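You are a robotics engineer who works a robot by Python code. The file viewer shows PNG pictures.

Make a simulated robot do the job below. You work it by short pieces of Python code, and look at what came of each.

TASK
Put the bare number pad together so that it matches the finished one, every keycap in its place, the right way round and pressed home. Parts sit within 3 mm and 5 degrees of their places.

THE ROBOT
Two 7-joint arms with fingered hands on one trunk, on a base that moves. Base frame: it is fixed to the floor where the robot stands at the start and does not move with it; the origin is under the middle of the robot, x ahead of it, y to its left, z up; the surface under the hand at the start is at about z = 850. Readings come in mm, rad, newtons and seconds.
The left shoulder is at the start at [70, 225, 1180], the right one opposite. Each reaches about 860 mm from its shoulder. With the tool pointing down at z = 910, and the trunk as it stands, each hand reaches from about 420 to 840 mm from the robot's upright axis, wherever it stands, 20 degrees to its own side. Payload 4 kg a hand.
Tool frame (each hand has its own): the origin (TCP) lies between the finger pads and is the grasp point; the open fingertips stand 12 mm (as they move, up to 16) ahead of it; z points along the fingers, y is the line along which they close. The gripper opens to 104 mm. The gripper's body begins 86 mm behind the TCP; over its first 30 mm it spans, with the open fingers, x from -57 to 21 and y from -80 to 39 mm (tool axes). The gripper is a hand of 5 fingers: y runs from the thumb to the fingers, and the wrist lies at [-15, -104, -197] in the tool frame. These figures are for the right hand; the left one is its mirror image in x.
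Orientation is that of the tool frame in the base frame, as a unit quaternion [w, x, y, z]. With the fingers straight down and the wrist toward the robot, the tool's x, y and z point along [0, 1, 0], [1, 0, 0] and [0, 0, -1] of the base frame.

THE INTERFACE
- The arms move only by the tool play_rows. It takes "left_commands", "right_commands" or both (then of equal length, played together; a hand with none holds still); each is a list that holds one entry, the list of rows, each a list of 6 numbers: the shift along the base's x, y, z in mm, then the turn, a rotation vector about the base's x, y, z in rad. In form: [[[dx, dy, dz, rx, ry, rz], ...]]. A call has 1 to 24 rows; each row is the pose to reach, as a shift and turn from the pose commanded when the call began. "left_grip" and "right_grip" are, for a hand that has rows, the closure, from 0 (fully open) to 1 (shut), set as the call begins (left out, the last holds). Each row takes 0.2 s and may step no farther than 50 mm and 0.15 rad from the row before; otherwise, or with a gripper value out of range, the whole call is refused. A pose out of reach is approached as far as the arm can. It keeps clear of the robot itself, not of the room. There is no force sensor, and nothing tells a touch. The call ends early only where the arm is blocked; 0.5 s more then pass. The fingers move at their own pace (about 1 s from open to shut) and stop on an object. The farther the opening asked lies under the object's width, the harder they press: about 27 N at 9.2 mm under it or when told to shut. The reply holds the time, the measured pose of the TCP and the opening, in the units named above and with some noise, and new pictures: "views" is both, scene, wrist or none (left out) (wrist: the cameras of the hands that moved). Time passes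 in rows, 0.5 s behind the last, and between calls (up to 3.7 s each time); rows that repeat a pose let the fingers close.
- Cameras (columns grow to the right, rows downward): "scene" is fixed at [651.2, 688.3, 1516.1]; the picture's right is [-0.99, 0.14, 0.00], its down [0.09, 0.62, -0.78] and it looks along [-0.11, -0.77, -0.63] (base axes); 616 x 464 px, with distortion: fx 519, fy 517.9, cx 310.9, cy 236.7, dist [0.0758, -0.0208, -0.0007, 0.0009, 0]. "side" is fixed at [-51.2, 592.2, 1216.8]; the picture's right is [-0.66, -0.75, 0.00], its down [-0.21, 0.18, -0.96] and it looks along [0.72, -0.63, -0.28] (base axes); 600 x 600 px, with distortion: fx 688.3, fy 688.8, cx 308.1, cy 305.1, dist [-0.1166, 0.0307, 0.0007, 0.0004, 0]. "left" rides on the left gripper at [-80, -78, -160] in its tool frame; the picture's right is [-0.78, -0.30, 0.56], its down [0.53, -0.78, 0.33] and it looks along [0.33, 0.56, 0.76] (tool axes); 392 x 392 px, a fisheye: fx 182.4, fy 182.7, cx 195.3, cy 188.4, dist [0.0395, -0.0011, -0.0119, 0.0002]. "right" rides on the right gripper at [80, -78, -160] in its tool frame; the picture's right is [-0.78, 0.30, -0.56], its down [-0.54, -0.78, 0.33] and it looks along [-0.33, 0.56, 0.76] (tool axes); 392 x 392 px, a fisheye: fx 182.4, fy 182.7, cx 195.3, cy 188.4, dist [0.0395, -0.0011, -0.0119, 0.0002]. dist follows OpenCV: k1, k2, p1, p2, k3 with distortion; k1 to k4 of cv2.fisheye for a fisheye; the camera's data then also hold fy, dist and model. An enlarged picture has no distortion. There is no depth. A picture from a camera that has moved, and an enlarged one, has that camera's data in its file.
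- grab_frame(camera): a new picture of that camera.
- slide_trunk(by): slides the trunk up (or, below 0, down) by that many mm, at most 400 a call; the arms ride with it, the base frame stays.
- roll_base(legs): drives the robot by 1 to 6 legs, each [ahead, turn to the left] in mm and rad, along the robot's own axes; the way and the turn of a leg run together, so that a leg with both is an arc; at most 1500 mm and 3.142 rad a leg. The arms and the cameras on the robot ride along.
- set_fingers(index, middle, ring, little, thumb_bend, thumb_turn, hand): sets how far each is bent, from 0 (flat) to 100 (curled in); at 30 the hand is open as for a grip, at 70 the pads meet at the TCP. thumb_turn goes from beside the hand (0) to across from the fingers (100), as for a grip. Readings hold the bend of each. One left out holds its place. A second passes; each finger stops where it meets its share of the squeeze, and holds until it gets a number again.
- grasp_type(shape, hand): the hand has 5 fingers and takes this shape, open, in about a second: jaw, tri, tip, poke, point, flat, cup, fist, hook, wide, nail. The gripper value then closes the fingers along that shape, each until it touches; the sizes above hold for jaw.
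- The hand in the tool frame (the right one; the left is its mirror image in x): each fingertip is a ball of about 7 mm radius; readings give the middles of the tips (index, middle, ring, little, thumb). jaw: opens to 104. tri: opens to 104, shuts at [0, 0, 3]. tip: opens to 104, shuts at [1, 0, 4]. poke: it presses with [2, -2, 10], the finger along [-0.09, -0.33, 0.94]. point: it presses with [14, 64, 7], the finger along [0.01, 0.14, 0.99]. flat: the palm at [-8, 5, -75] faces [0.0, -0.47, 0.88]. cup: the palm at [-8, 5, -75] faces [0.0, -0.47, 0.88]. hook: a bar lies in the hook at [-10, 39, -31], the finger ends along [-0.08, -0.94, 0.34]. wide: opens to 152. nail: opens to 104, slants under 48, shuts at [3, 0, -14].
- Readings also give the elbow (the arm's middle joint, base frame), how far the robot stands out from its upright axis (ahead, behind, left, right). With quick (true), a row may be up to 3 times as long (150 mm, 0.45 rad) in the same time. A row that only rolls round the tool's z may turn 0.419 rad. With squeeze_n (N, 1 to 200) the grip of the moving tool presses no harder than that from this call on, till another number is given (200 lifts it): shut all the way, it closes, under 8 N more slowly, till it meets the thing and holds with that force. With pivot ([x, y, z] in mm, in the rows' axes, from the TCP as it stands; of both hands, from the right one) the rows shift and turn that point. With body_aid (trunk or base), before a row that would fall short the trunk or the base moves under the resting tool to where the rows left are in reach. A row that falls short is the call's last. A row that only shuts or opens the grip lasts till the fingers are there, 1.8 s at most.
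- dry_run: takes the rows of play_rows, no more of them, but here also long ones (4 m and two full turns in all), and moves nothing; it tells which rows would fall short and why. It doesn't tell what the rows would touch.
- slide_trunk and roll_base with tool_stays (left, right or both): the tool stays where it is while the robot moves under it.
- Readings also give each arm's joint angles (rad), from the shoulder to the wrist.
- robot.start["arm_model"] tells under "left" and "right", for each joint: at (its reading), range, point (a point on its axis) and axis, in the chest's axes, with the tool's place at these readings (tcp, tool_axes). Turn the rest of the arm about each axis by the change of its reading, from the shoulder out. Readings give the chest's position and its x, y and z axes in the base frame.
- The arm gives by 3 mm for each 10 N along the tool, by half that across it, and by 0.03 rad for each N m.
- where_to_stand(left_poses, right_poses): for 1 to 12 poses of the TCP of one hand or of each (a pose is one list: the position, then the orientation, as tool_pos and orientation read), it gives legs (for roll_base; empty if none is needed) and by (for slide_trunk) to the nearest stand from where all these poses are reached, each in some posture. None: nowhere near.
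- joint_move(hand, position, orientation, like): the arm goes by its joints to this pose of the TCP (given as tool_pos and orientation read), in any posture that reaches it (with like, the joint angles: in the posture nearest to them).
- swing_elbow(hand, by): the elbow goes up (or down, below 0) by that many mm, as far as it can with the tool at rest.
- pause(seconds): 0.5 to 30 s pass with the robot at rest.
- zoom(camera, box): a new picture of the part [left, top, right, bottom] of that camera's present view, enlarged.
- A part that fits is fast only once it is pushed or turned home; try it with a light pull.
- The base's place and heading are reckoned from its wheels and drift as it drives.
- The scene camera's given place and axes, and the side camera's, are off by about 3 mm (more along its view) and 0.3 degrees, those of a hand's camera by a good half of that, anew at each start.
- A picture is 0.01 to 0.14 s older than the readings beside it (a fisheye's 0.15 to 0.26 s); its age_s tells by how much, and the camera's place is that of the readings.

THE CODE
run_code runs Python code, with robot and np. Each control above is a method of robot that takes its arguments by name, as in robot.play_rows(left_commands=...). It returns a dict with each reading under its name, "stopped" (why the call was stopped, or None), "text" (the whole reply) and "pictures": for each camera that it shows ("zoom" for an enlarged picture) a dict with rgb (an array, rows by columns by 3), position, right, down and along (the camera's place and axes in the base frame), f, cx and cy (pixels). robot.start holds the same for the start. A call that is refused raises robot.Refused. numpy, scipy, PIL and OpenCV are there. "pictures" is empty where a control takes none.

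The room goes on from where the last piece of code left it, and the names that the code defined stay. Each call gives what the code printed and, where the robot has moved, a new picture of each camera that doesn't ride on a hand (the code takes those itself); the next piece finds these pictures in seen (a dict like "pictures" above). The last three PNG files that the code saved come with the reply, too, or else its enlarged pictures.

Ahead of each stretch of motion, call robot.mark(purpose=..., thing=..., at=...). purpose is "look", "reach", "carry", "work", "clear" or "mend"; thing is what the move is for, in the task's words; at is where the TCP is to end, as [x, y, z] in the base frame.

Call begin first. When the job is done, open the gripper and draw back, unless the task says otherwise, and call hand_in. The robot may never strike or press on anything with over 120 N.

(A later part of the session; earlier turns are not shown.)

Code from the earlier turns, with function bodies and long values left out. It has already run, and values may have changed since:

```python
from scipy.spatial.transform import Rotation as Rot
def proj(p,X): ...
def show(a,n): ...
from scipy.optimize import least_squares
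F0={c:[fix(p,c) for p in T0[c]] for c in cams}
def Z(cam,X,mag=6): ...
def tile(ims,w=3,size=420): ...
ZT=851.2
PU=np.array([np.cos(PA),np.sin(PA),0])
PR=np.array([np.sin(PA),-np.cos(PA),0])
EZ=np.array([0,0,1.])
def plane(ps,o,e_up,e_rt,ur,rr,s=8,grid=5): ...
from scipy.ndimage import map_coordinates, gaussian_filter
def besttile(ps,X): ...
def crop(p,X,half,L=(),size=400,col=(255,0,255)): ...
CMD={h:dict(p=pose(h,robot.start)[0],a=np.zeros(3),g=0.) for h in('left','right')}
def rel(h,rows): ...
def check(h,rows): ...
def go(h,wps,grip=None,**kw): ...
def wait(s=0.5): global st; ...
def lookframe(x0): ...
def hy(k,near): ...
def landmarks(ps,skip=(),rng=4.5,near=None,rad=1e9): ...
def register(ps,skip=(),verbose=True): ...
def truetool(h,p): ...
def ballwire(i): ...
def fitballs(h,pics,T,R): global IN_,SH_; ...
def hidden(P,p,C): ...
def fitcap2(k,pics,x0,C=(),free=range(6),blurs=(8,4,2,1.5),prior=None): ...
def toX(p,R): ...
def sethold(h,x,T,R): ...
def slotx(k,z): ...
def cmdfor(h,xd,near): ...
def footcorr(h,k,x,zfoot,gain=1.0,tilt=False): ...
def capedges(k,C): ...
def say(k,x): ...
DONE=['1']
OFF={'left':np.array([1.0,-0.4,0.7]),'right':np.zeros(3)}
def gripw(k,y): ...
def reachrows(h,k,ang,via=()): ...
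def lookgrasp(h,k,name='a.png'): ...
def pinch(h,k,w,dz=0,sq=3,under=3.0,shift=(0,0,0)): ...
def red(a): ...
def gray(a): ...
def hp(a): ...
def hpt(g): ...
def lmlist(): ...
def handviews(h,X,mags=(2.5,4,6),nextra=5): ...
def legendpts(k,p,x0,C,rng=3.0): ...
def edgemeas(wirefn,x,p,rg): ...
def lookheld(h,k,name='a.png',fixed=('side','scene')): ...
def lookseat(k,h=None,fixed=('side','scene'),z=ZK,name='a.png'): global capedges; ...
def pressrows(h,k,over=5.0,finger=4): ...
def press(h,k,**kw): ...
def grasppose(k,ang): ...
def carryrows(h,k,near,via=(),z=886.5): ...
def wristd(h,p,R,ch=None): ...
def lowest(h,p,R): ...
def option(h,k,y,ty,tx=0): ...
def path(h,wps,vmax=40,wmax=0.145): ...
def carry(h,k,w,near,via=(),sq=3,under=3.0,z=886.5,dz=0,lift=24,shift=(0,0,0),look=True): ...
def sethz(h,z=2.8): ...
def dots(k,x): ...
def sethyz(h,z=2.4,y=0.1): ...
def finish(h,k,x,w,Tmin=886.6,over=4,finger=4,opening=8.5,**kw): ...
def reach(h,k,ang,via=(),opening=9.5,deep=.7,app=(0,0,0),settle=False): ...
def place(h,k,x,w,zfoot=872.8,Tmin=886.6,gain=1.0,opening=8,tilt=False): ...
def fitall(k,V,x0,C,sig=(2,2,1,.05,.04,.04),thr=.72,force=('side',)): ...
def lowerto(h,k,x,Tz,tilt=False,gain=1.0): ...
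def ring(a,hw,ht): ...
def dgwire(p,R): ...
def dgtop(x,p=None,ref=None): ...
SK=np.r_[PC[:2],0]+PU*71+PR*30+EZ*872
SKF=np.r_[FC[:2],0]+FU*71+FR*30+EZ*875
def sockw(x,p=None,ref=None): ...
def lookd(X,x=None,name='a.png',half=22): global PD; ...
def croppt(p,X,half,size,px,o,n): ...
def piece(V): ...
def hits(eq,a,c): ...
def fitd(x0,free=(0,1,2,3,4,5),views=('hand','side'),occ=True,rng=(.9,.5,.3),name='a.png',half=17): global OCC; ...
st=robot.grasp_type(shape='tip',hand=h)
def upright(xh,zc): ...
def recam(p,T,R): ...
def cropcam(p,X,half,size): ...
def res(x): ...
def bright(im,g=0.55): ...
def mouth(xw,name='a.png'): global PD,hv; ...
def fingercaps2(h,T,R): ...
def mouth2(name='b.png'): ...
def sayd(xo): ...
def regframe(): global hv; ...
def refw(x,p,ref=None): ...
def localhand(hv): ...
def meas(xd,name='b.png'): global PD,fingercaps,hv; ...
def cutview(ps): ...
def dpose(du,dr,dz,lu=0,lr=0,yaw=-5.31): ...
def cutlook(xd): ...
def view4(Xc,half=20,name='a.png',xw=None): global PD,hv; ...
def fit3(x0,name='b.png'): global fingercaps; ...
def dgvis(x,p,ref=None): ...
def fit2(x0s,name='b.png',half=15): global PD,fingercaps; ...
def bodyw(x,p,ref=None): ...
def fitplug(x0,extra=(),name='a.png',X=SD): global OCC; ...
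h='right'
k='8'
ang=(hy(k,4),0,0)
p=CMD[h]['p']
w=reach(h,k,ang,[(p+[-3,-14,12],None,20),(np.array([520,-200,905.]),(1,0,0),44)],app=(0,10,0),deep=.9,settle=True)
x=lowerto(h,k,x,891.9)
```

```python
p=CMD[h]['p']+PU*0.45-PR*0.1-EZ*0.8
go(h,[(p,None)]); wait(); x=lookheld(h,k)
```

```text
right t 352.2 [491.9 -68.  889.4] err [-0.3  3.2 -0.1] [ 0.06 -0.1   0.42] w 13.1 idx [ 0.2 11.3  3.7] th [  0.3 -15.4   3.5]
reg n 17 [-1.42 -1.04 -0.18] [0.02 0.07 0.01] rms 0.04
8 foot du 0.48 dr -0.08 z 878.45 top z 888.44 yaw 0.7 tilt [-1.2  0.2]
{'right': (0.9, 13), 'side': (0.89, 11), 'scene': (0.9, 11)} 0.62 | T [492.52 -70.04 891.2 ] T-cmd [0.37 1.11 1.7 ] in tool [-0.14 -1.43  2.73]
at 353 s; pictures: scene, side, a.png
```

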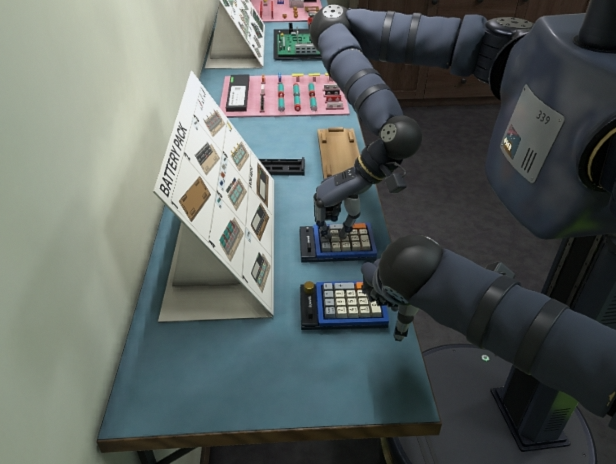

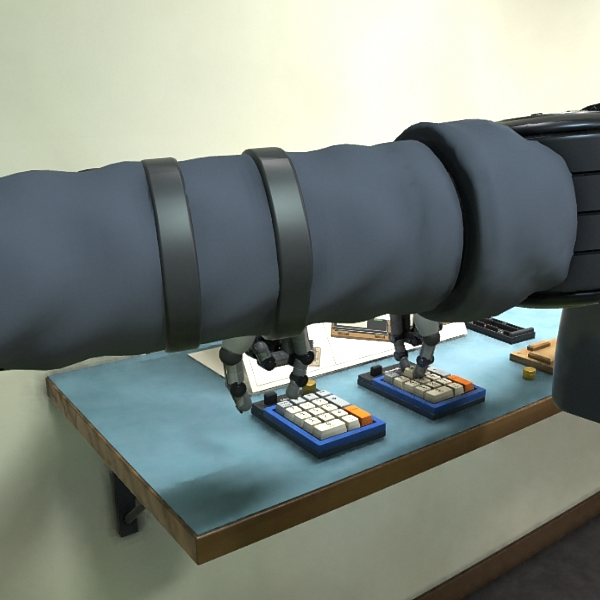

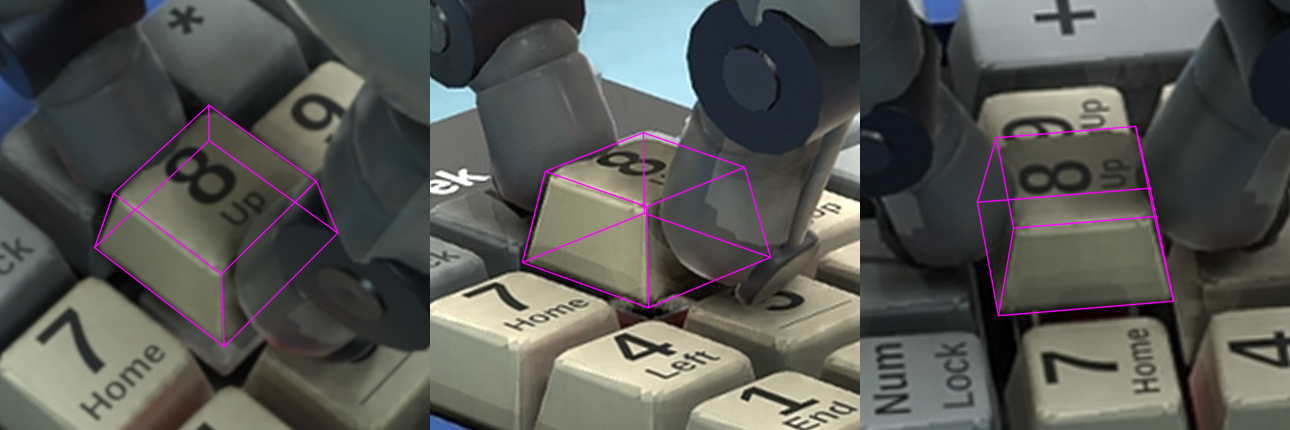

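```python
p=CMD[h]['p']-PU*0.32-EZ*0.15
go(h,[(p,None)]); wait(); x=lookheld(h,k)
```

```text
right t 353.1 [491.9 -68.  889.4] err [0.1 3.1 0.1] [ 0.06 -0.1   0.42] w 13.1 idx [ 0.2 11.3  3.7] th [  0.3 -15.4   3.5]
reg n 16 [-1.29 -1.04 -0.21] [0.03 0.1  0.02] rms 0.03
8 foot du 0.44 dr -0.12 z 878.50 top z 888.50 yaw 0.6 tilt [-1.3  0.2]
{'right': (0.9, 13), 'side': (0.89, 11), 'scene': (0.9, 12)} 0.65 | T [492.58 -70.01 891.13] T-cmd [0.75 1.11 1.78] in tool [-0.11 -1.51  2.61]
at 354 s; pictures: scene, side, a.png
```

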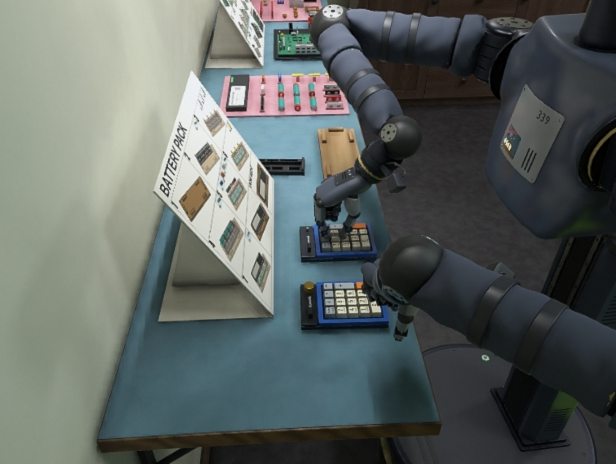

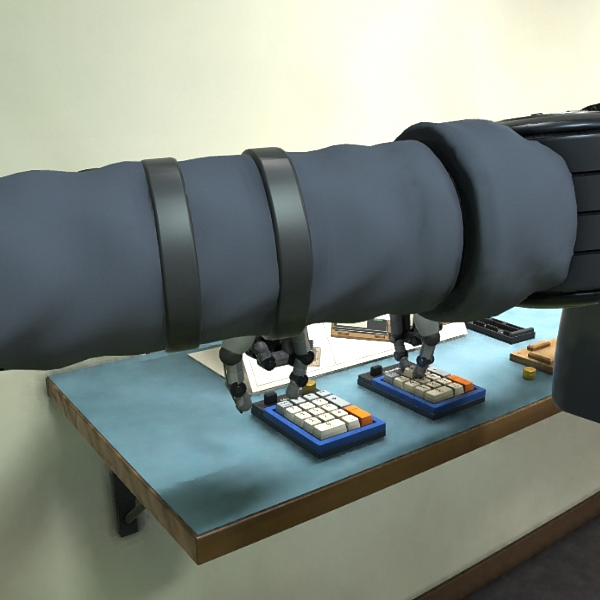

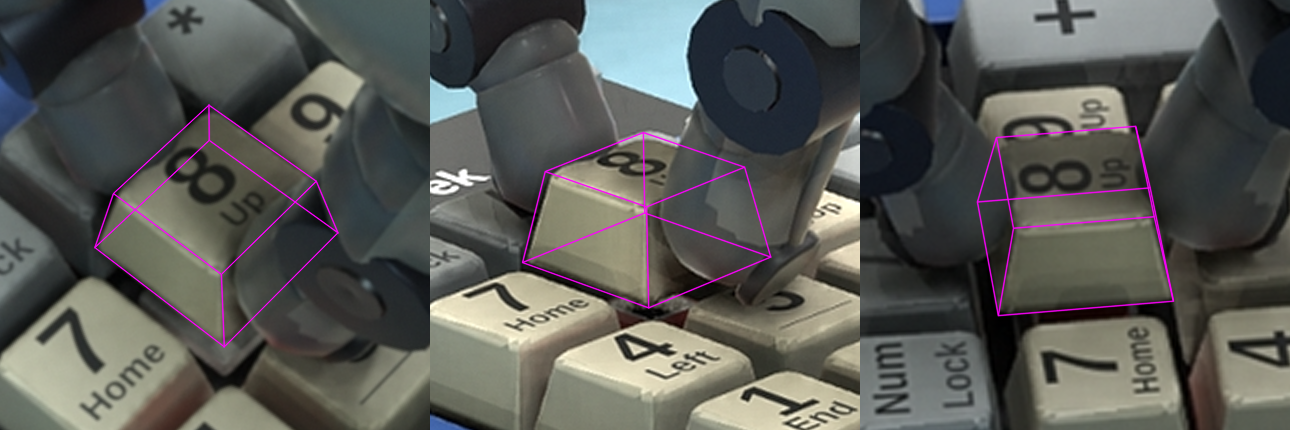

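```python
p=CMD[h]['p']-PU*0.2+PR*0.05
go(h,[(p,None)]); wait(); x=lookheld(h,k)
```

```text
right t 354.1 [491.7 -68.8 890.3] err [0.1 2.4 1. ] [-0.01 -0.01  0.42] w 13.1 idx [ 0.2 11.3  3.7] th [  0.3 -15.4   3.5]
reg n 16 [-0.8  -0.14  0.79] [-0.03  0.07  0.06] rms 0.04
8 foot du 0.37 dr 0.78 z 878.58 top z 888.58 yaw -0.3 tilt [-1.4  0.4]
{'right': (0.9, 12), 'side': (0.89, 9), 'scene': (0.9, 11)} 0.65 | T [492.4  -70.93 891.24] T-cmd [0.77 0.23 1.89] in tool [-0.05 -1.46  2.64]
at 355 s; pictures: scene, side, a.png
```

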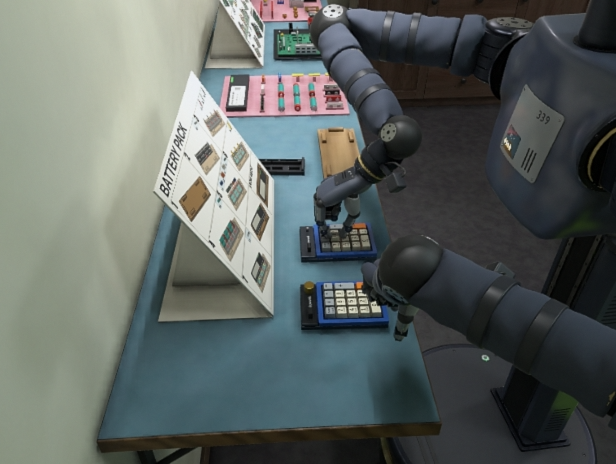

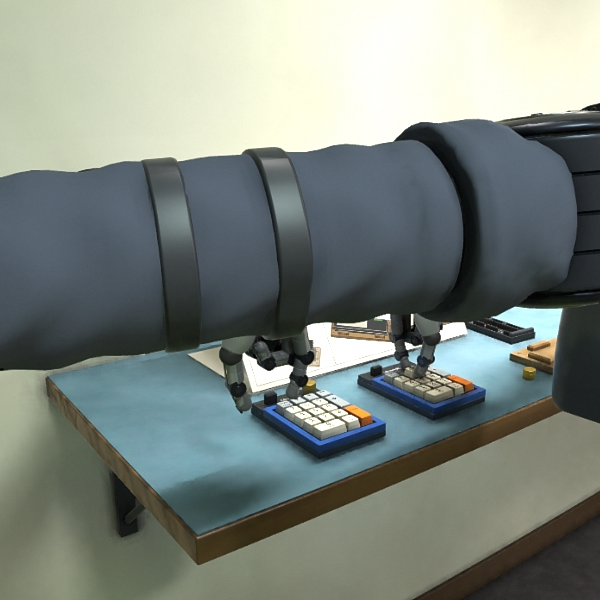

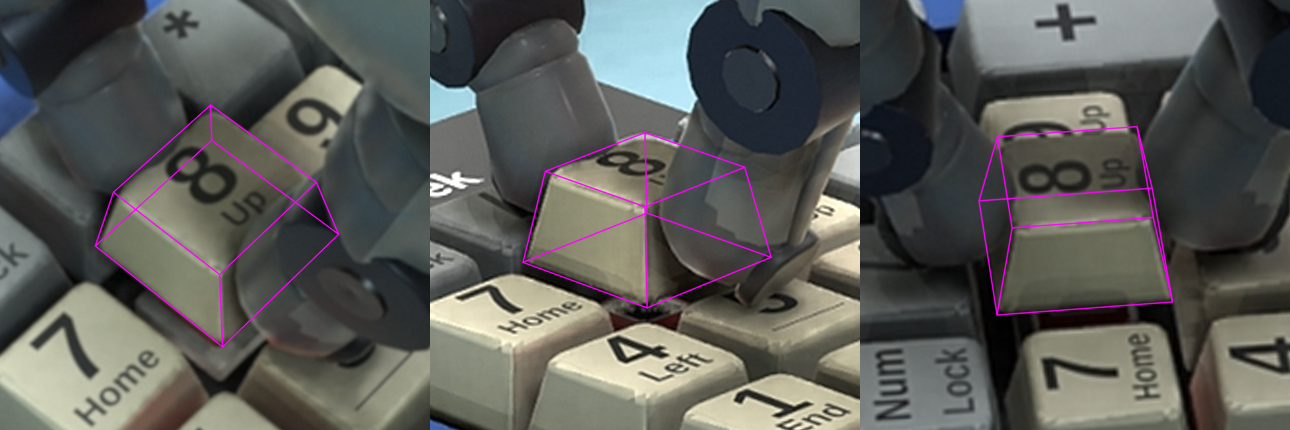

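```python
p=CMD[h]['p']-PU*0.2-PR*0.5
go(h,[(p,None)]); wait(); x=lookheld(h,k)
```

```text
right t 355.3 [491.6 -68.4 889.5] err [0.1 2.2 0.2] [-0.1  -0.09  0.42] w 13.1 idx [ 0.2 11.3  3.7] th [  0.3 -15.4   3.5]
reg n 16 [ 0.35 -0.67 -0.37] [ 0.07  0.15 -0.02] rms 0.04
8 foot du 0.10 dr 0.13 z 878.47 top z 888.47 yaw 0.2 tilt [-0.9  0.1]
{'right': (0.9, 12), 'side': (0.9, 10), 'scene': (0.9, 11)} 0.75 | T [492.07 -70.21 891.23] T-cmd [0.59 0.42 1.88] in tool [-0.18 -1.38  2.74]
at 356 s; pictures: scene, side, a.png
```

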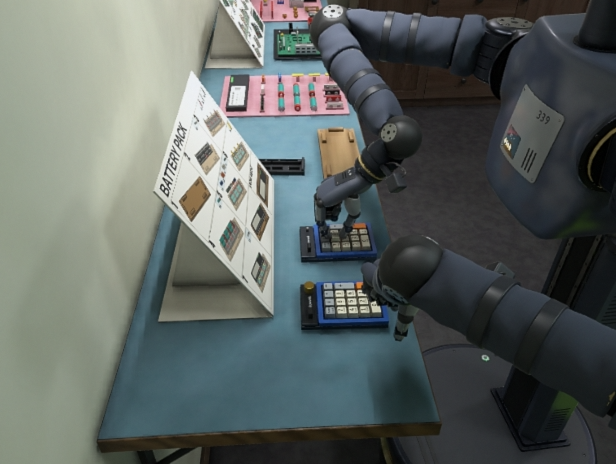

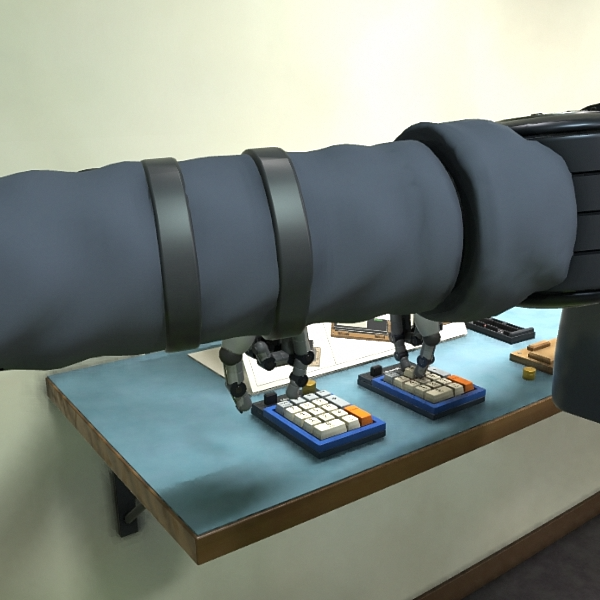

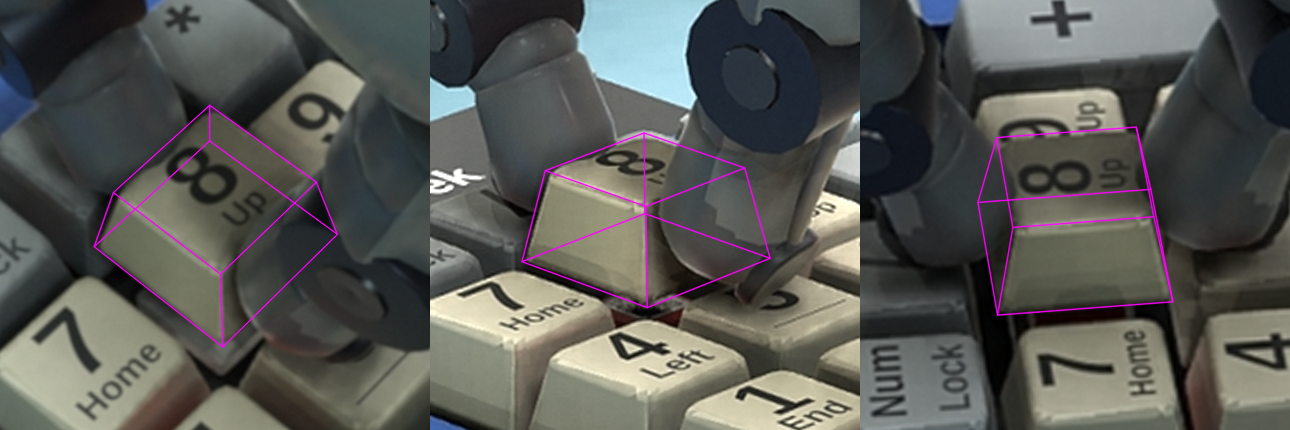

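```python
go(h,[(CMD[h]['p'],None)],grip=22); x=lookseat(k,h)
```

```text
right t 356.8 [492.4 -70.7 889.5] err [ 0.9 -0.1  0.2] [-0.09  0.08  0.42] w 19.6 idx [ 0.8 14.6  3.3] th [  0.2 -19.3   3.2]
reg n 17 [ 0.29 -0.64 -0.39] [ 0.06  0.09 -0.03] rms 0.04
8 foot du 0.06 dr -0.10 z 868.79 top z 878.79 yaw -0.1 tilt [-0.  0.]
{'right': 0.9, 'side': 0.9, 'scene': 0.9} 0.38
at 357 s; pictures: scene, side, a.png
```

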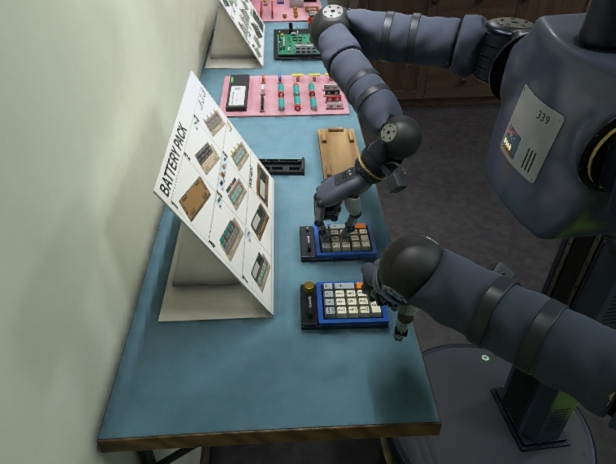

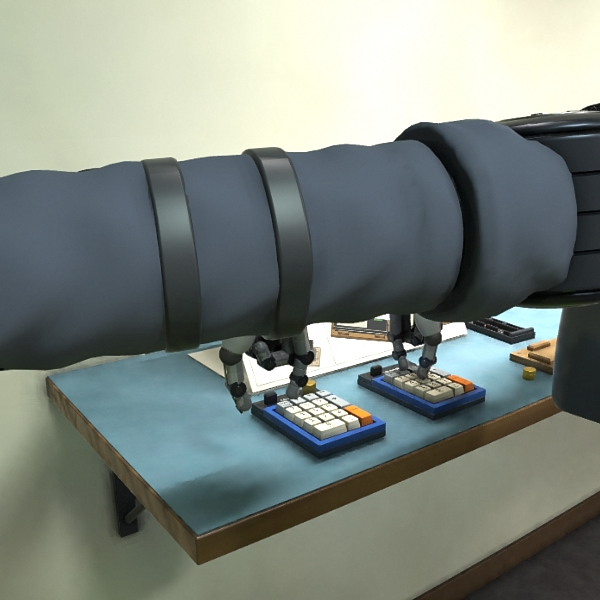

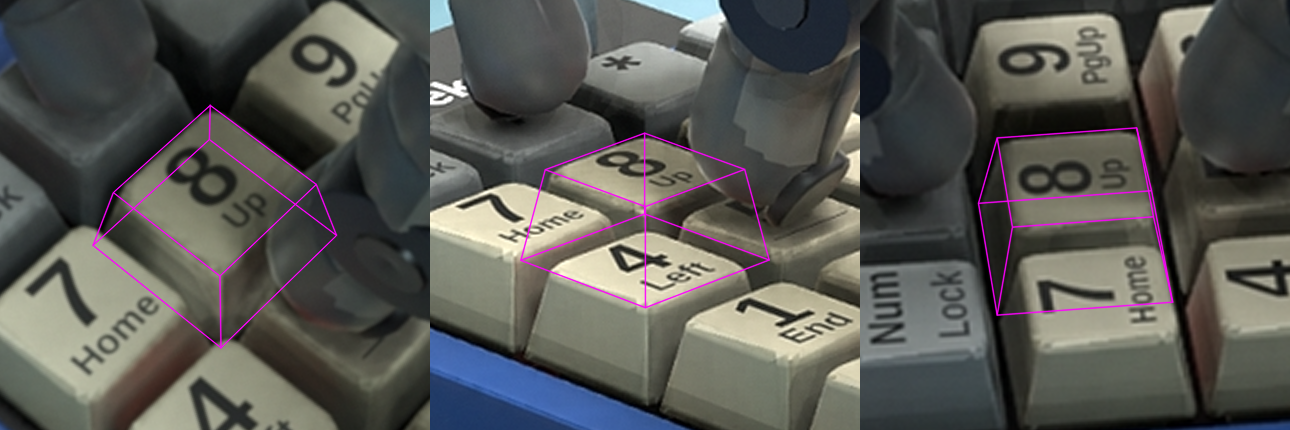

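```python
print(pressrows(h,k,over=4.5))
```

```text
([(array([491.47632836, -70.63969763, 891.90463159]), array([-7.47641617, -0.6346798 ,  0.05095902]), 8), (array([509.13840432, -73.06763631, 891.90463159]), array([-7.47641617, -0.6346798 ,  0.05095902]), 25), (array([509.13840432, -73.06763631, 884.40463159]), array([-7.47641617, -0.6346798 ,  0.05095902]), 4.5), (array([509.13840432, -73.06763631, 884.40463159]), array([-7.47641617, -0.6346798 ,  0.05095902])), (array([509.13840432, -73.06763631, 894.90463159]), array([-7.47641617, -0.6346798 ,  0.05095902]), 12)], array([509.13840432, -73.06763631, 888.90463159]))
at 357 s; pictures: none, as the robot has not moved
```

```python
x=press(h,k,over=4.5); print(DONE,len(DONE))
```

```text
right t 358.5 [510.1 -71.9 896.4] err [1.  1.2 1.5] [-0.09  0.08  0.5 ] w 20.7 idx [-0.4 18.4  3.5] th [  0.2 -19.3   3.2]
reg n 16 [ 0.16 -0.87 -0.94] [0.04 0.1  0.04] rms 0.03
8 foot du 0.05 dr -0.14 z 869.23 top z 879.23 yaw -0.2 tilt [ 0. -0.]
{'right': None, 'side': 0.89, 'scene': 0.9} 0.05
CLICKED 8
['1', '0', 'Del', '9', '*', '3', 'Enter', '7', 'Num', '4', '6', '5', '-', '2', '+', '/', '8'] 17
at 358 s; pictures: scene, side, a.png
```

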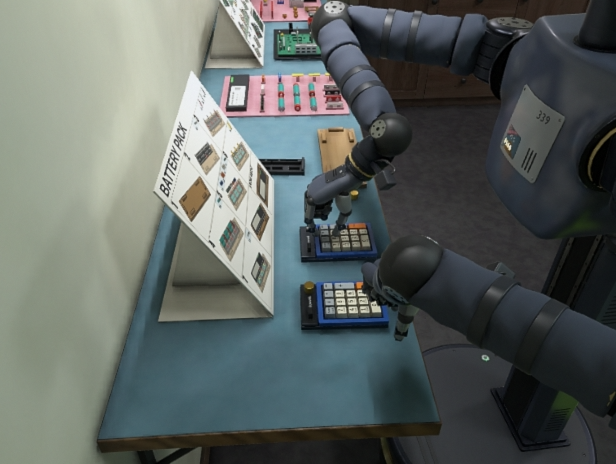

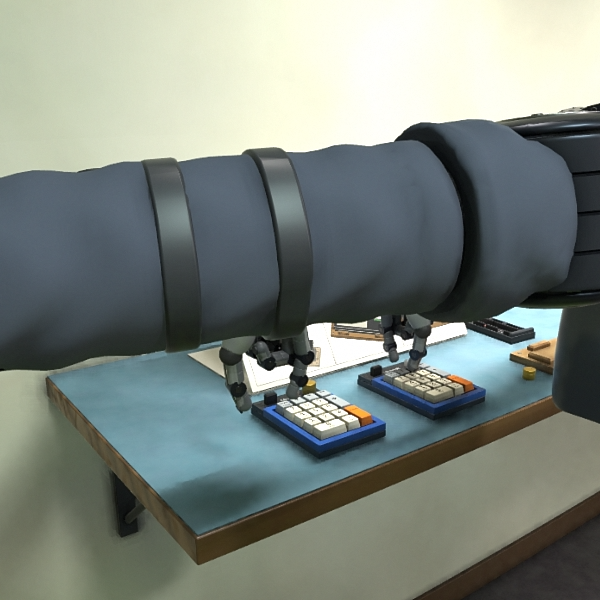

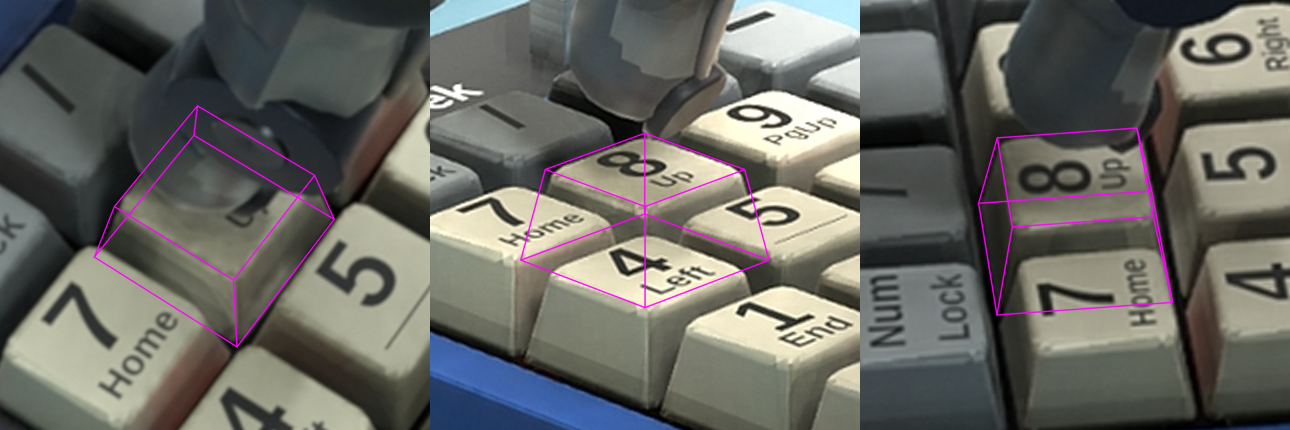

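```python
print(SK,SKF)
KN=np.array([416,-238,ZT+7])
ims=[]
PK={}
for nm,X in (('loose',KN),('post',SK+EZ*5),('fin',SKF)):
    for c in ('side','scene'):
        p=Z(c,X,8); PK[nm,c]=p; ims.append(bright(crop(p,X,18,(),500),.8))
show(tile([ims[i] for i in (0,2,4,1,3,5)],3,500),'a.png')
```

```text
[ 538.7346448  -114.38114298  872.        ] [559.27462464  51.38761476 875.        ]
at 358 s; pictures: a.png
```

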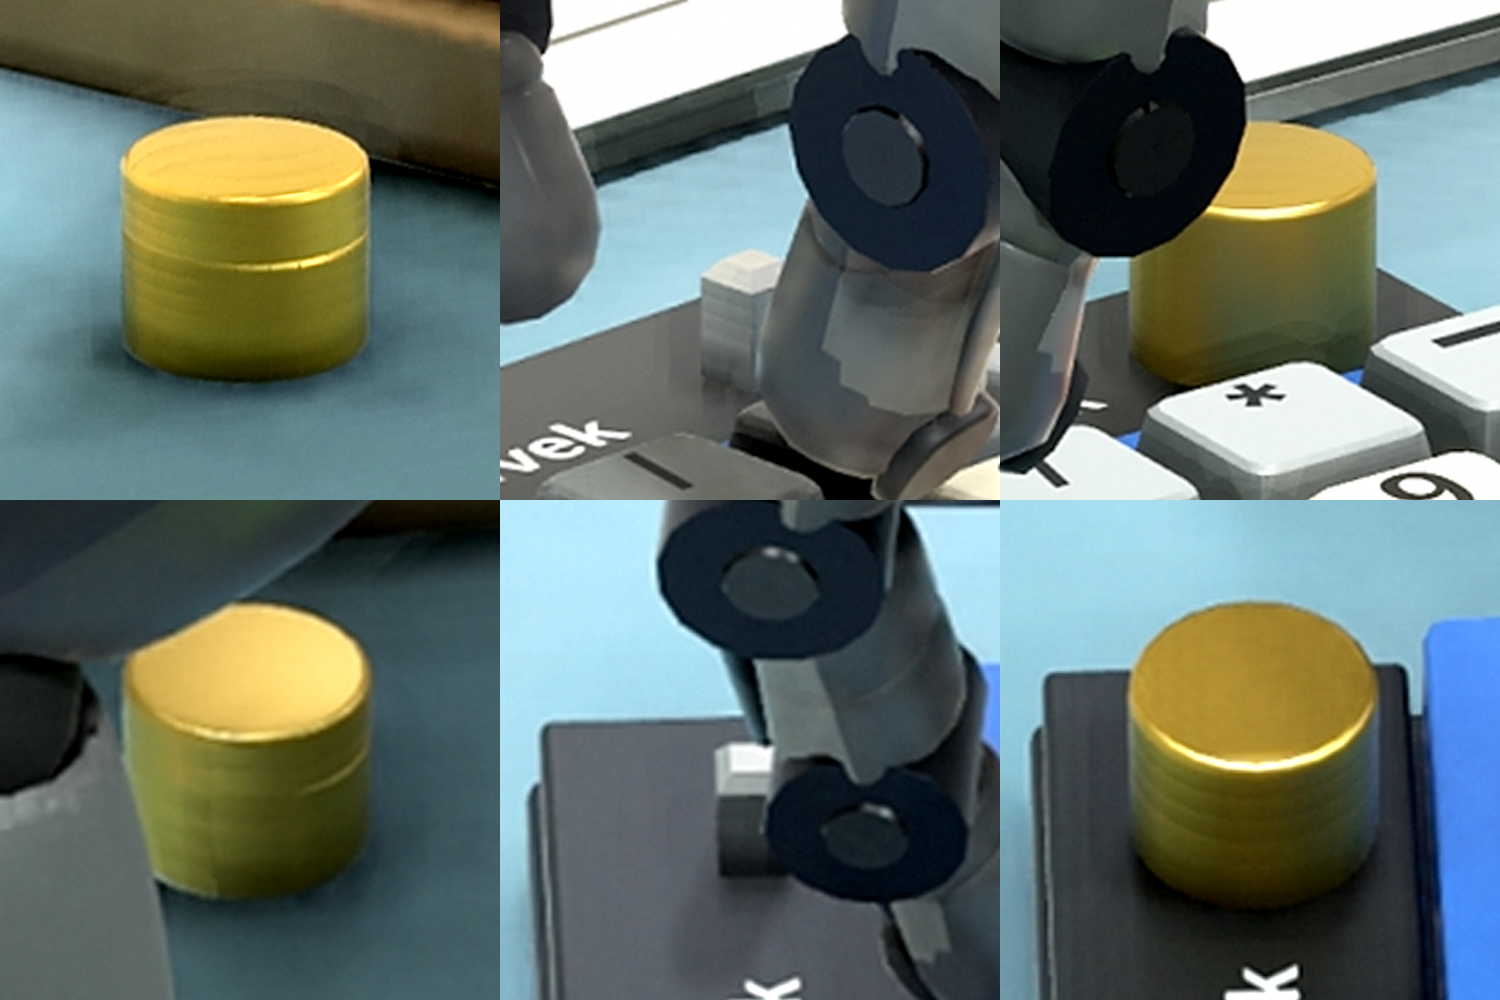

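```python
KR,KH,KB=8.9,14.0,0.7
def kaxis(x): return Rot.from_rotvec([x[3],x[4],0]).apply(EZ)
def ksil(x,p,R=None,H=None):
    R=R or KR; H=H or KH
    c=x[:3]; a=kaxis(x); v=c-p['position']; v=v/np.linalg.norm(v)
    e1=np.cross(v,a); e1/=np.linalg.norm(e1); e2=np.cross(e1,v)
    P=[];N=[]
    for sg in(1,-1):
        for t in np.radians(np.linspace(8,172,22)):
            # point on the rim, normal across the view ray
            f=np.cross(a,e1); f=f*np.sign(f@v)*np.sign(-(a@v))*sg
            rad=np.cos(t)*e1+np.sin(t)*f; Q=c+sg*a*(H/2-KB)+(R-KB)*rad
            vv=Q-p['position']; vv/=np.linalg.norm(vv); n=np.cross(np.cross(a,rad),vv); n/=np.linalg.norm(n); n*=np.sign(n@(Q-c))
            P.append(Q+KB*n);N.append(n)
    for sg in(1,-1):
        for t in np.linspace(-.8,.8,11):
            Q=c+a*t*H/2; vv=Q-p['position']; n=np.cross(vv,a); n/=np.linalg.norm(n); P.append(Q+sg*n*R);N.append(sg*n)
    return np.array(P),np.array(N)
def kwire(x,p):
    P,N=ksil(x,p); return [(P[i],P[i+1]) for i in range(len(P)-1) if i not in(21,43,54)]
def isgold(v): return (v[...,0]>1.35*v[...,2]+6)&(v[...,1]>1.3*v[...,2]+4)&(v[...,0]>.85*v[...,1])
def fitknob(x0,pics,free=(0,1,2),size=False,rng=(2.,.8,.4),occ=(),prior=None):
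    x=np.r_[x0[:5],KR,KH]; free=list(free)+([5,6] if size else [])
    for rg in rng:
        M=[]
        for ip,ps in enumerate(pics):
            p=besttile(ps,x[:3]); P,N=ksil(x,p,x[5],x[6]); ss=np.linspace(-rg-1,rg+1,81); ds=ss[1]-ss[0]; vv=x[:3]-p['position']; vv/=np.linalg.norm(vv)
            for i,(Q,n) in enumerate(zip(P,N)):
                tg=np.cross(n,vv); uv=proj(p,Q+ss[:,None,None]*n+np.linspace(-.4,.4,5)[None,:,None]*tg)
                v=np.stack([map_coordinates(p['rgb'][...,c].astype(np.float32),[uv[...,1],uv[...,0]],order=1,mode='nearest').mean(1) for c in range(3)],-1)
                g=np.linalg.norm(gaussian_filter(v,(0.12/ds,0),order=(1,0),mode='nearest'),axis=1)/ds; g[np.abs(ss)>rg]=0
                G=isgold(v); m=int(.8/ds); ok=np.roll(G,m)&~np.roll(G,-m); g[~ok]=0; j=g.argmax()
                if g[j]>25 and not any(np.linalg.norm(np.cross(B-Q,vv))<r and (B-Q)@vv<3 for B,r in occ): M.append((ip,i,Q+ss[j]*n,n))
        x1=x.copy(); sc=np.array([1,1,1,.1,.1,1,1])[free]
        def res(d):
            xx=x1.copy(); xx[free]+=d*sc; S=[ksil(xx,besttile(ps,x1[:3]),xx[5],xx[6])[0] for ps in pics]
            return np.r_[[(S[ip][i]-Q)@n for ip,i,Q,n in M],d*.02]
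        s=least_squares(res,np.zeros(len(free)),loss='cauchy',f_scale=.12); x[free]+=s.x*sc
    print('knob',x[:3].round(2),'lean',np.degrees([kaxis(x)@PU,kaxis(x)@PR]).round(1),'R,H',x[5:].round(2),'n',np.bincount([m[0] for m in M],minlength=len(pics)),'med',np.median(np.abs(s.fun)).round(3))
    return x
xk=fitknob(np.r_[KN,0,0],[PK['loose','side'],PK['loose','scene']],size=True)
xf=fitknob(np.r_[SKF,0,0],[PK['fin','side'],PK['fin','scene']],size=True)
print(F0.keys(),[len(F0[c]) for c in F0])
ims=[]
for x_,nm in((xk,'loose'),(xf,'fin')):
    top=x_[:3]+EZ*x_[6]/2
    for ps in (PK[nm,'side'],PK[nm,'scene'],F0['scene'],F0['right' if nm=='loose' else 'left']):
        im=plane(ps,top,np.array([1,0,0.]),np.array([0,-1,0.]),(-10,10),(-10,10),20,0).astype(np.float32).mean(2)
        hp=gaussian_filter(im,1.5)-gaussian_filter(im,14); ims.append(np.repeat(np.clip(128+hp*18,0,255).astype(np.uint8)[...,None],3,2))
show(tile(ims,4,400),'a.png')
```

```text
knob [ 416.36 -237.87  858.19] lean [0. 0.] R,H [ 8.83 14.28] n [66 58] med 0.039
knob [559.    51.41 874.51] lean [0. 0.] R,H [ 8.93 14.24] n [33 45] med 0.037
dict_keys(['scene', 'side', 'left', 'right']) [22, 24, 24, 25]
at 358 s; pictures: a.png
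```

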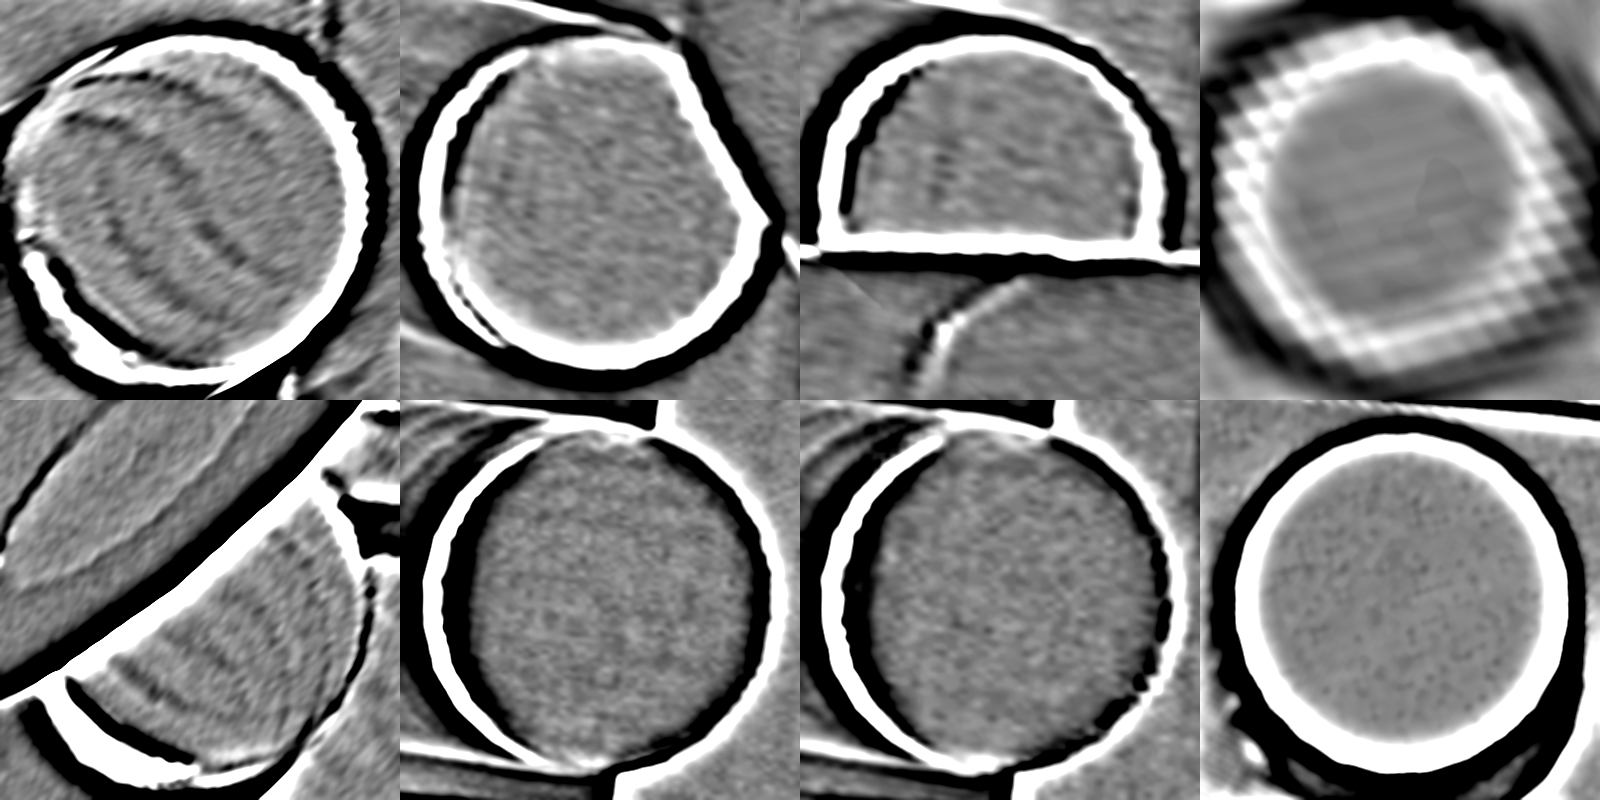

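```python
KR,KH=8.87,14.25
im1=plane(F0['scene'],[416,-238,ZT],np.array([1,0,0.]),np.array([0,-1,0.]),(-60,80),(-70,70),4,10)
im2=plane(F0['side'],[416,-238,ZT],np.array([1,0,0.]),np.array([0,-1,0.]),(-60,80),(-70,70),4,10)
ims=[im1,im2]+[bright(crop(F0[c],SK+EZ*1,9,(),560),.8) for c in F0]
show(tile(ims,3,520),'a.png')
for yaw in (-30,-10,0,20,40,60,85):
    print(yaw,end=' '); check(h,path(h,[([480,-110,915],yaw*.3),([416.4,-237.9,895],yaw),([416.4,-237.9,862.5],yaw)]))
```

```text
-30 rows 7 sign 96 wall 306 right hand would fall short: row 4, 5, 6, 7 (row 4: joint 4 at its end (1 is at the shoulder); short by 37.0 mm and 0.087 rad; the last pose is in reach with the trunk moved by 100.0 mm; with body_aid the robot looks for a place from which the rows are in reach)
-10 rows 7 sign 95 wall 305 right hand would fall short: row 3, 4, 5, 6, 7 (row 3: joint 4 at its end (1 is at the shoulder); short by 11.0 mm and 0.017 rad; the last pose is in reach with the trunk moved by 100.0 mm; with body_aid the robot looks for a place from which the rows are in reach)
0 rows 7 sign 95 wall 305 right hand would fall short: row 3, 4, 5, 6, 7 (row 3: joint 4 at its end (1 is at the shoulder); short by 13.0 mm and 0.0 rad; the last pose is in reach with the trunk moved by 100.0 mm; with body_aid the robot looks for a place from which the rows are in reach)
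20 rows 7 sign 95 wall 305 right hand would fall short: row 3, 4, 5, 6, 7 (row 3: joint 4 at its end (1 is at the shoulder); short by 16.0 mm and 0.017 rad; the last pose is in reach with the trunk moved by 50.0 mm; with body_aid the robot looks for a place from which the rows are in reach)
40 rows 8 sign 90 wall 301 right hand would fall short: row 4, 5, 6, 7, 8 (row 4: joint 4 at its end (1 is at the shoulder); short by 13.0 mm and 0.035 rad; another posture of the arm reaches the last pose; with body_aid the robot looks for a place from which the rows are in reach)
60 rows 11 sign 87 wall 299 right hand would fall short: row 10, 11 (row 10: joint 3, 7 at its end (1 is at the shoulder); short by 24.0 mm and 0.122 rad; another posture of the arm reaches the last pose; with body_aid the robot looks for a place from which the rows are in reach)
85 rows 13 sign 87 wall 299 right hand would fall short: row 9, 10, 11, 12, 13 (row 9: joint 3, 7 at its end (1 is at the shoulder); short by 6.0 mm and 0.052 rad; another posture of the arm reaches the last pose; with body_aid the robot looks for a place from which the rows are in reach)
at 358 s; pictures: scene, side, a.png
```

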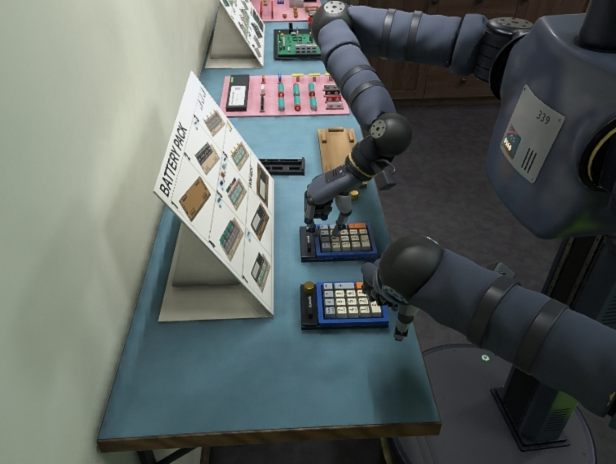

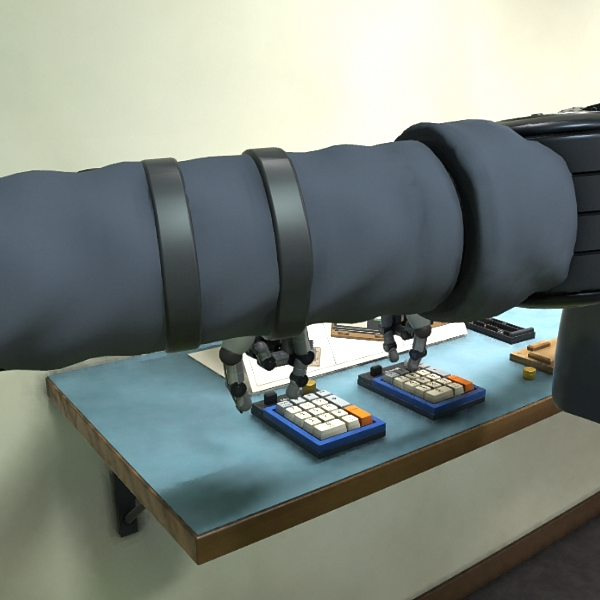

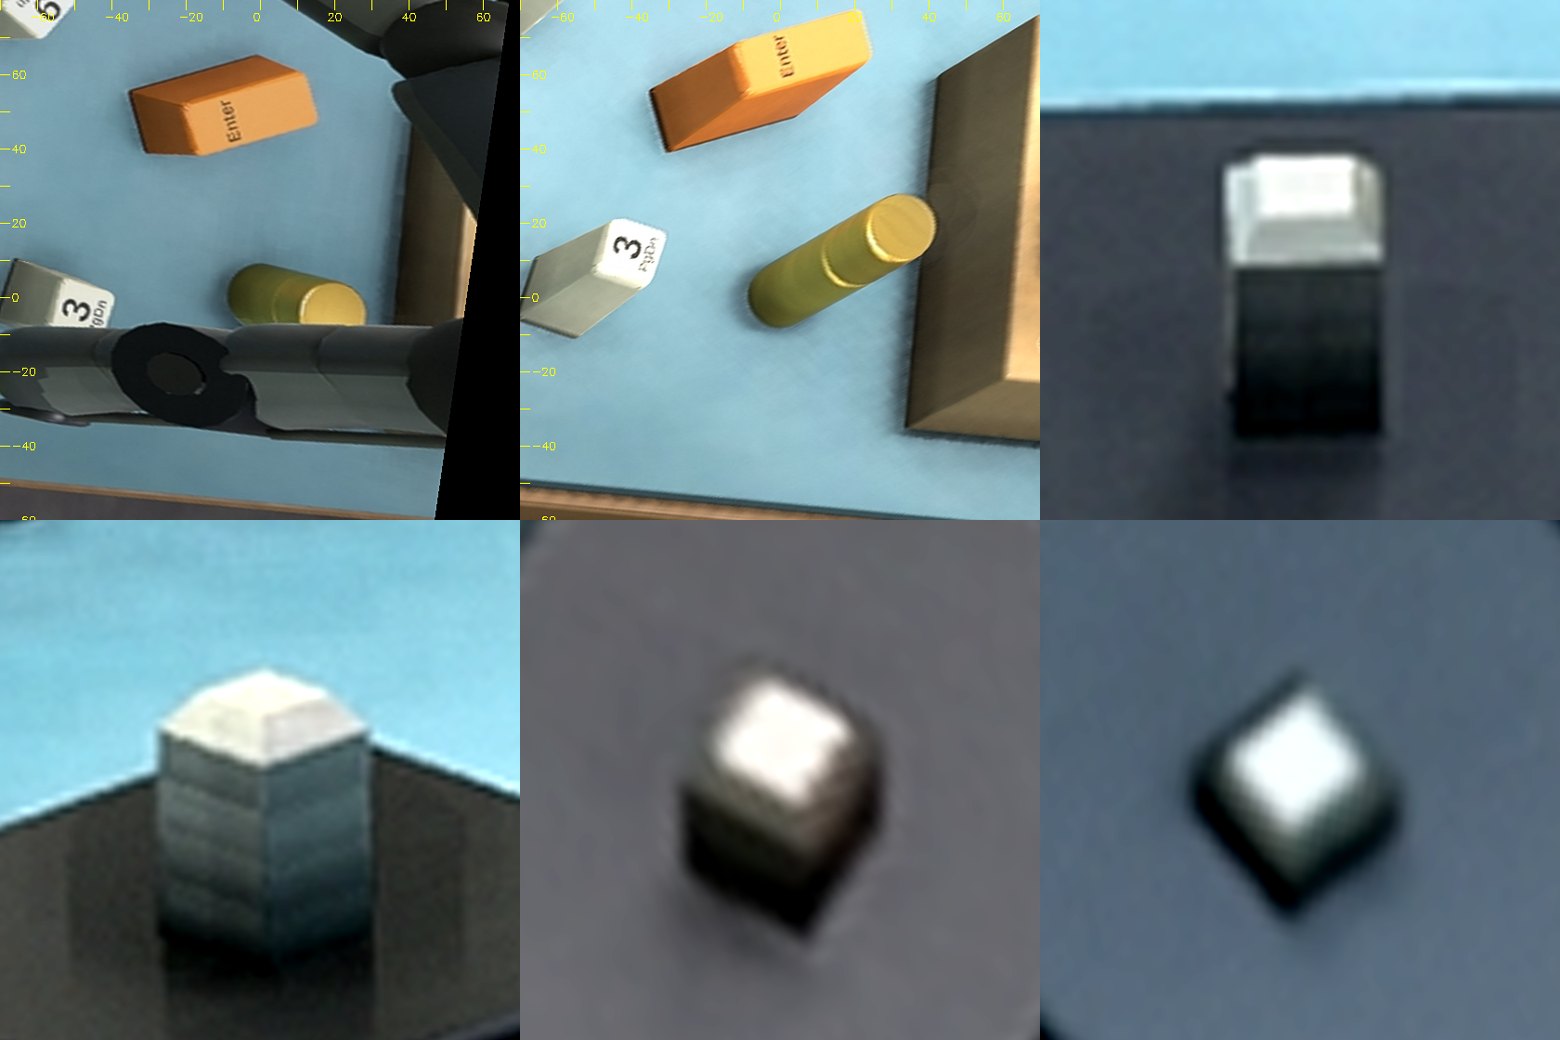

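```python
print(st['right_joints'] if 'right_joints' in st else [k_ for k_ in st if 'right' in k_])
print([j['range'] for j in robot.start['arm_model']['right']['joints']] if 'joints' in robot.start['arm_model']['right'] else robot.start['arm_model']['right'])
def drysh(wps,sh):
    rows=path(h,[(np.array(w[0],float)+sh,)+tuple(w[1:]) for w in wps]); idx=np.unique(np.linspace(0,len(rows)-1,min(24,len(rows))).round().astype(int))
    r=robot.dry_run(right_commands=[rel(h,[rows[i] for i in idx])]); print(len(rows),r['text'].split('\n')[0][:200])
for sh in ([0,0,-60],[0,0,-100],[40,0,0],[60,0,0]):
    for yaw in(-10,10,30):
        print(sh,yaw,end=' '); drysh([([416.4,-237.9,895],yaw),([416.4,-237.9,862.5],yaw),([416.4,-237.9,895],yaw),([538,-114,900],yaw),([538,-114,880],yaw)],np.array(sh))
```

```text
['right_tool_pos', 'right_orientation', 'right_grip_width', 'right_shape', 'right_bend', 'right_fingertips', 'right_joint angles', 'right_elbow', "right joints allow a turn about the tool's z of"]
{'at': [1.27426, 0.8875, -0.72449, 1.92789, -2.07101, 1.77378, -2.39826], 'range': [[-1.15192, 2.96706], [-0.40143, 2.56563], [-2.56563, 2.56563], [0.03491, 2.51327], [-2.86234, 2.86234], [-2.00713, 2.00713], [-3.00197, 3.00197]], 'point': [[69.8, -154.9, 0.1], [69.8, -224.9, 0.1], [129.5, -301.7, -18.2], [283.2, -472.5, -49.4], [344.6, -418.3, 10.1], [440.4, -278.5, 135.5], [473.5, -278.5, 91.6]], 'axis': [[0.0, -1.0, 0.0001], [-0.292, -0.0001, -0.9564], [0.6039, -0.7755, -0.1843], [-0.3619, -0.4728, 0.8034], [0.4544, 0.6631, 0.5948], [-0.5407, 0.736, -0.4074], [0.6018, 0.0001, -0.7987]], 'slides': [False, False, False, False, False, False, False], 'tcp': [544.8, -263.5, -61.8], 'tool_axes': [[-0.0004, 1.0, -0.0002], [1.0, 0.0004, 0.0], [0.0, -0.0002, -1.0]]}
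[0, 0, -60] -10 13 right hand would fall short: row 3, 4, 5, 6, 7, 8 (row 3: joint 4 at its end (1 is at the shoulder); short by 11.0 mm and 0.0 rad; another posture of the arm reaches the last pose; with body_aid the r
[0, 0, -60] 10 13 right hand would fall short: row 3, 4, 5, 6, 7, 8 (row 3: joint 4 at its end (1 is at the shoulder); short by 20.0 mm and 0.035 rad; another posture of the arm reaches the last pose; with body_aid the
[0, 0, -60] 30 13 right hand would fall short: row 3, 4, 5 (row 3: joint 4 at its end (1 is at the shoulder); short by 17.0 mm and 0.052 rad; another posture of the arm reaches the last pose; with body_aid the robot lo
[0, 0, -100] -10 14 right hand would fall short: row 5, 6, 7, 8 (row 5: joint 4 at its end (1 is at the shoulder); short by 23.0 mm and 0.0 rad; another posture of the arm reaches the last pose; with body_aid the robot l
[0, 0, -100] 10 14 every row is in reach
[0, 0, -100] 30 14 every row is in reach
[40, 0, 0] -10 13 right hand would fall short: row 4, 5, 6, 7 (row 4: joint 4 at its end (1 is at the shoulder); short by 31.0 mm and 0.0 rad; another posture of the arm reaches the last pose; with body_aid the robot l
[40, 0, 0] 10 13 right hand would fall short: row 4, 5, 6, 7 (row 4: joint 4 at its end (1 is at the shoulder); short by 36.0 mm and 0.052 rad; another posture of the arm reaches the last pose; with body_aid the robot
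[40, 0, 0] 30 13 every row is in reach
[60, 0, 0] -10 13 right hand would fall short: row 5, 7 (row 5: joint 4 at its end (1 is at the shoulder); short by 23.0 mm and 0.0 rad; another posture of the arm reaches the last pose; with body_aid the robot looks f
[60, 0, 0] 10 13 every row is in reach
[60, 0, 0] 30 13 every row is in reach
at 358 s; pictures: scene, side
```

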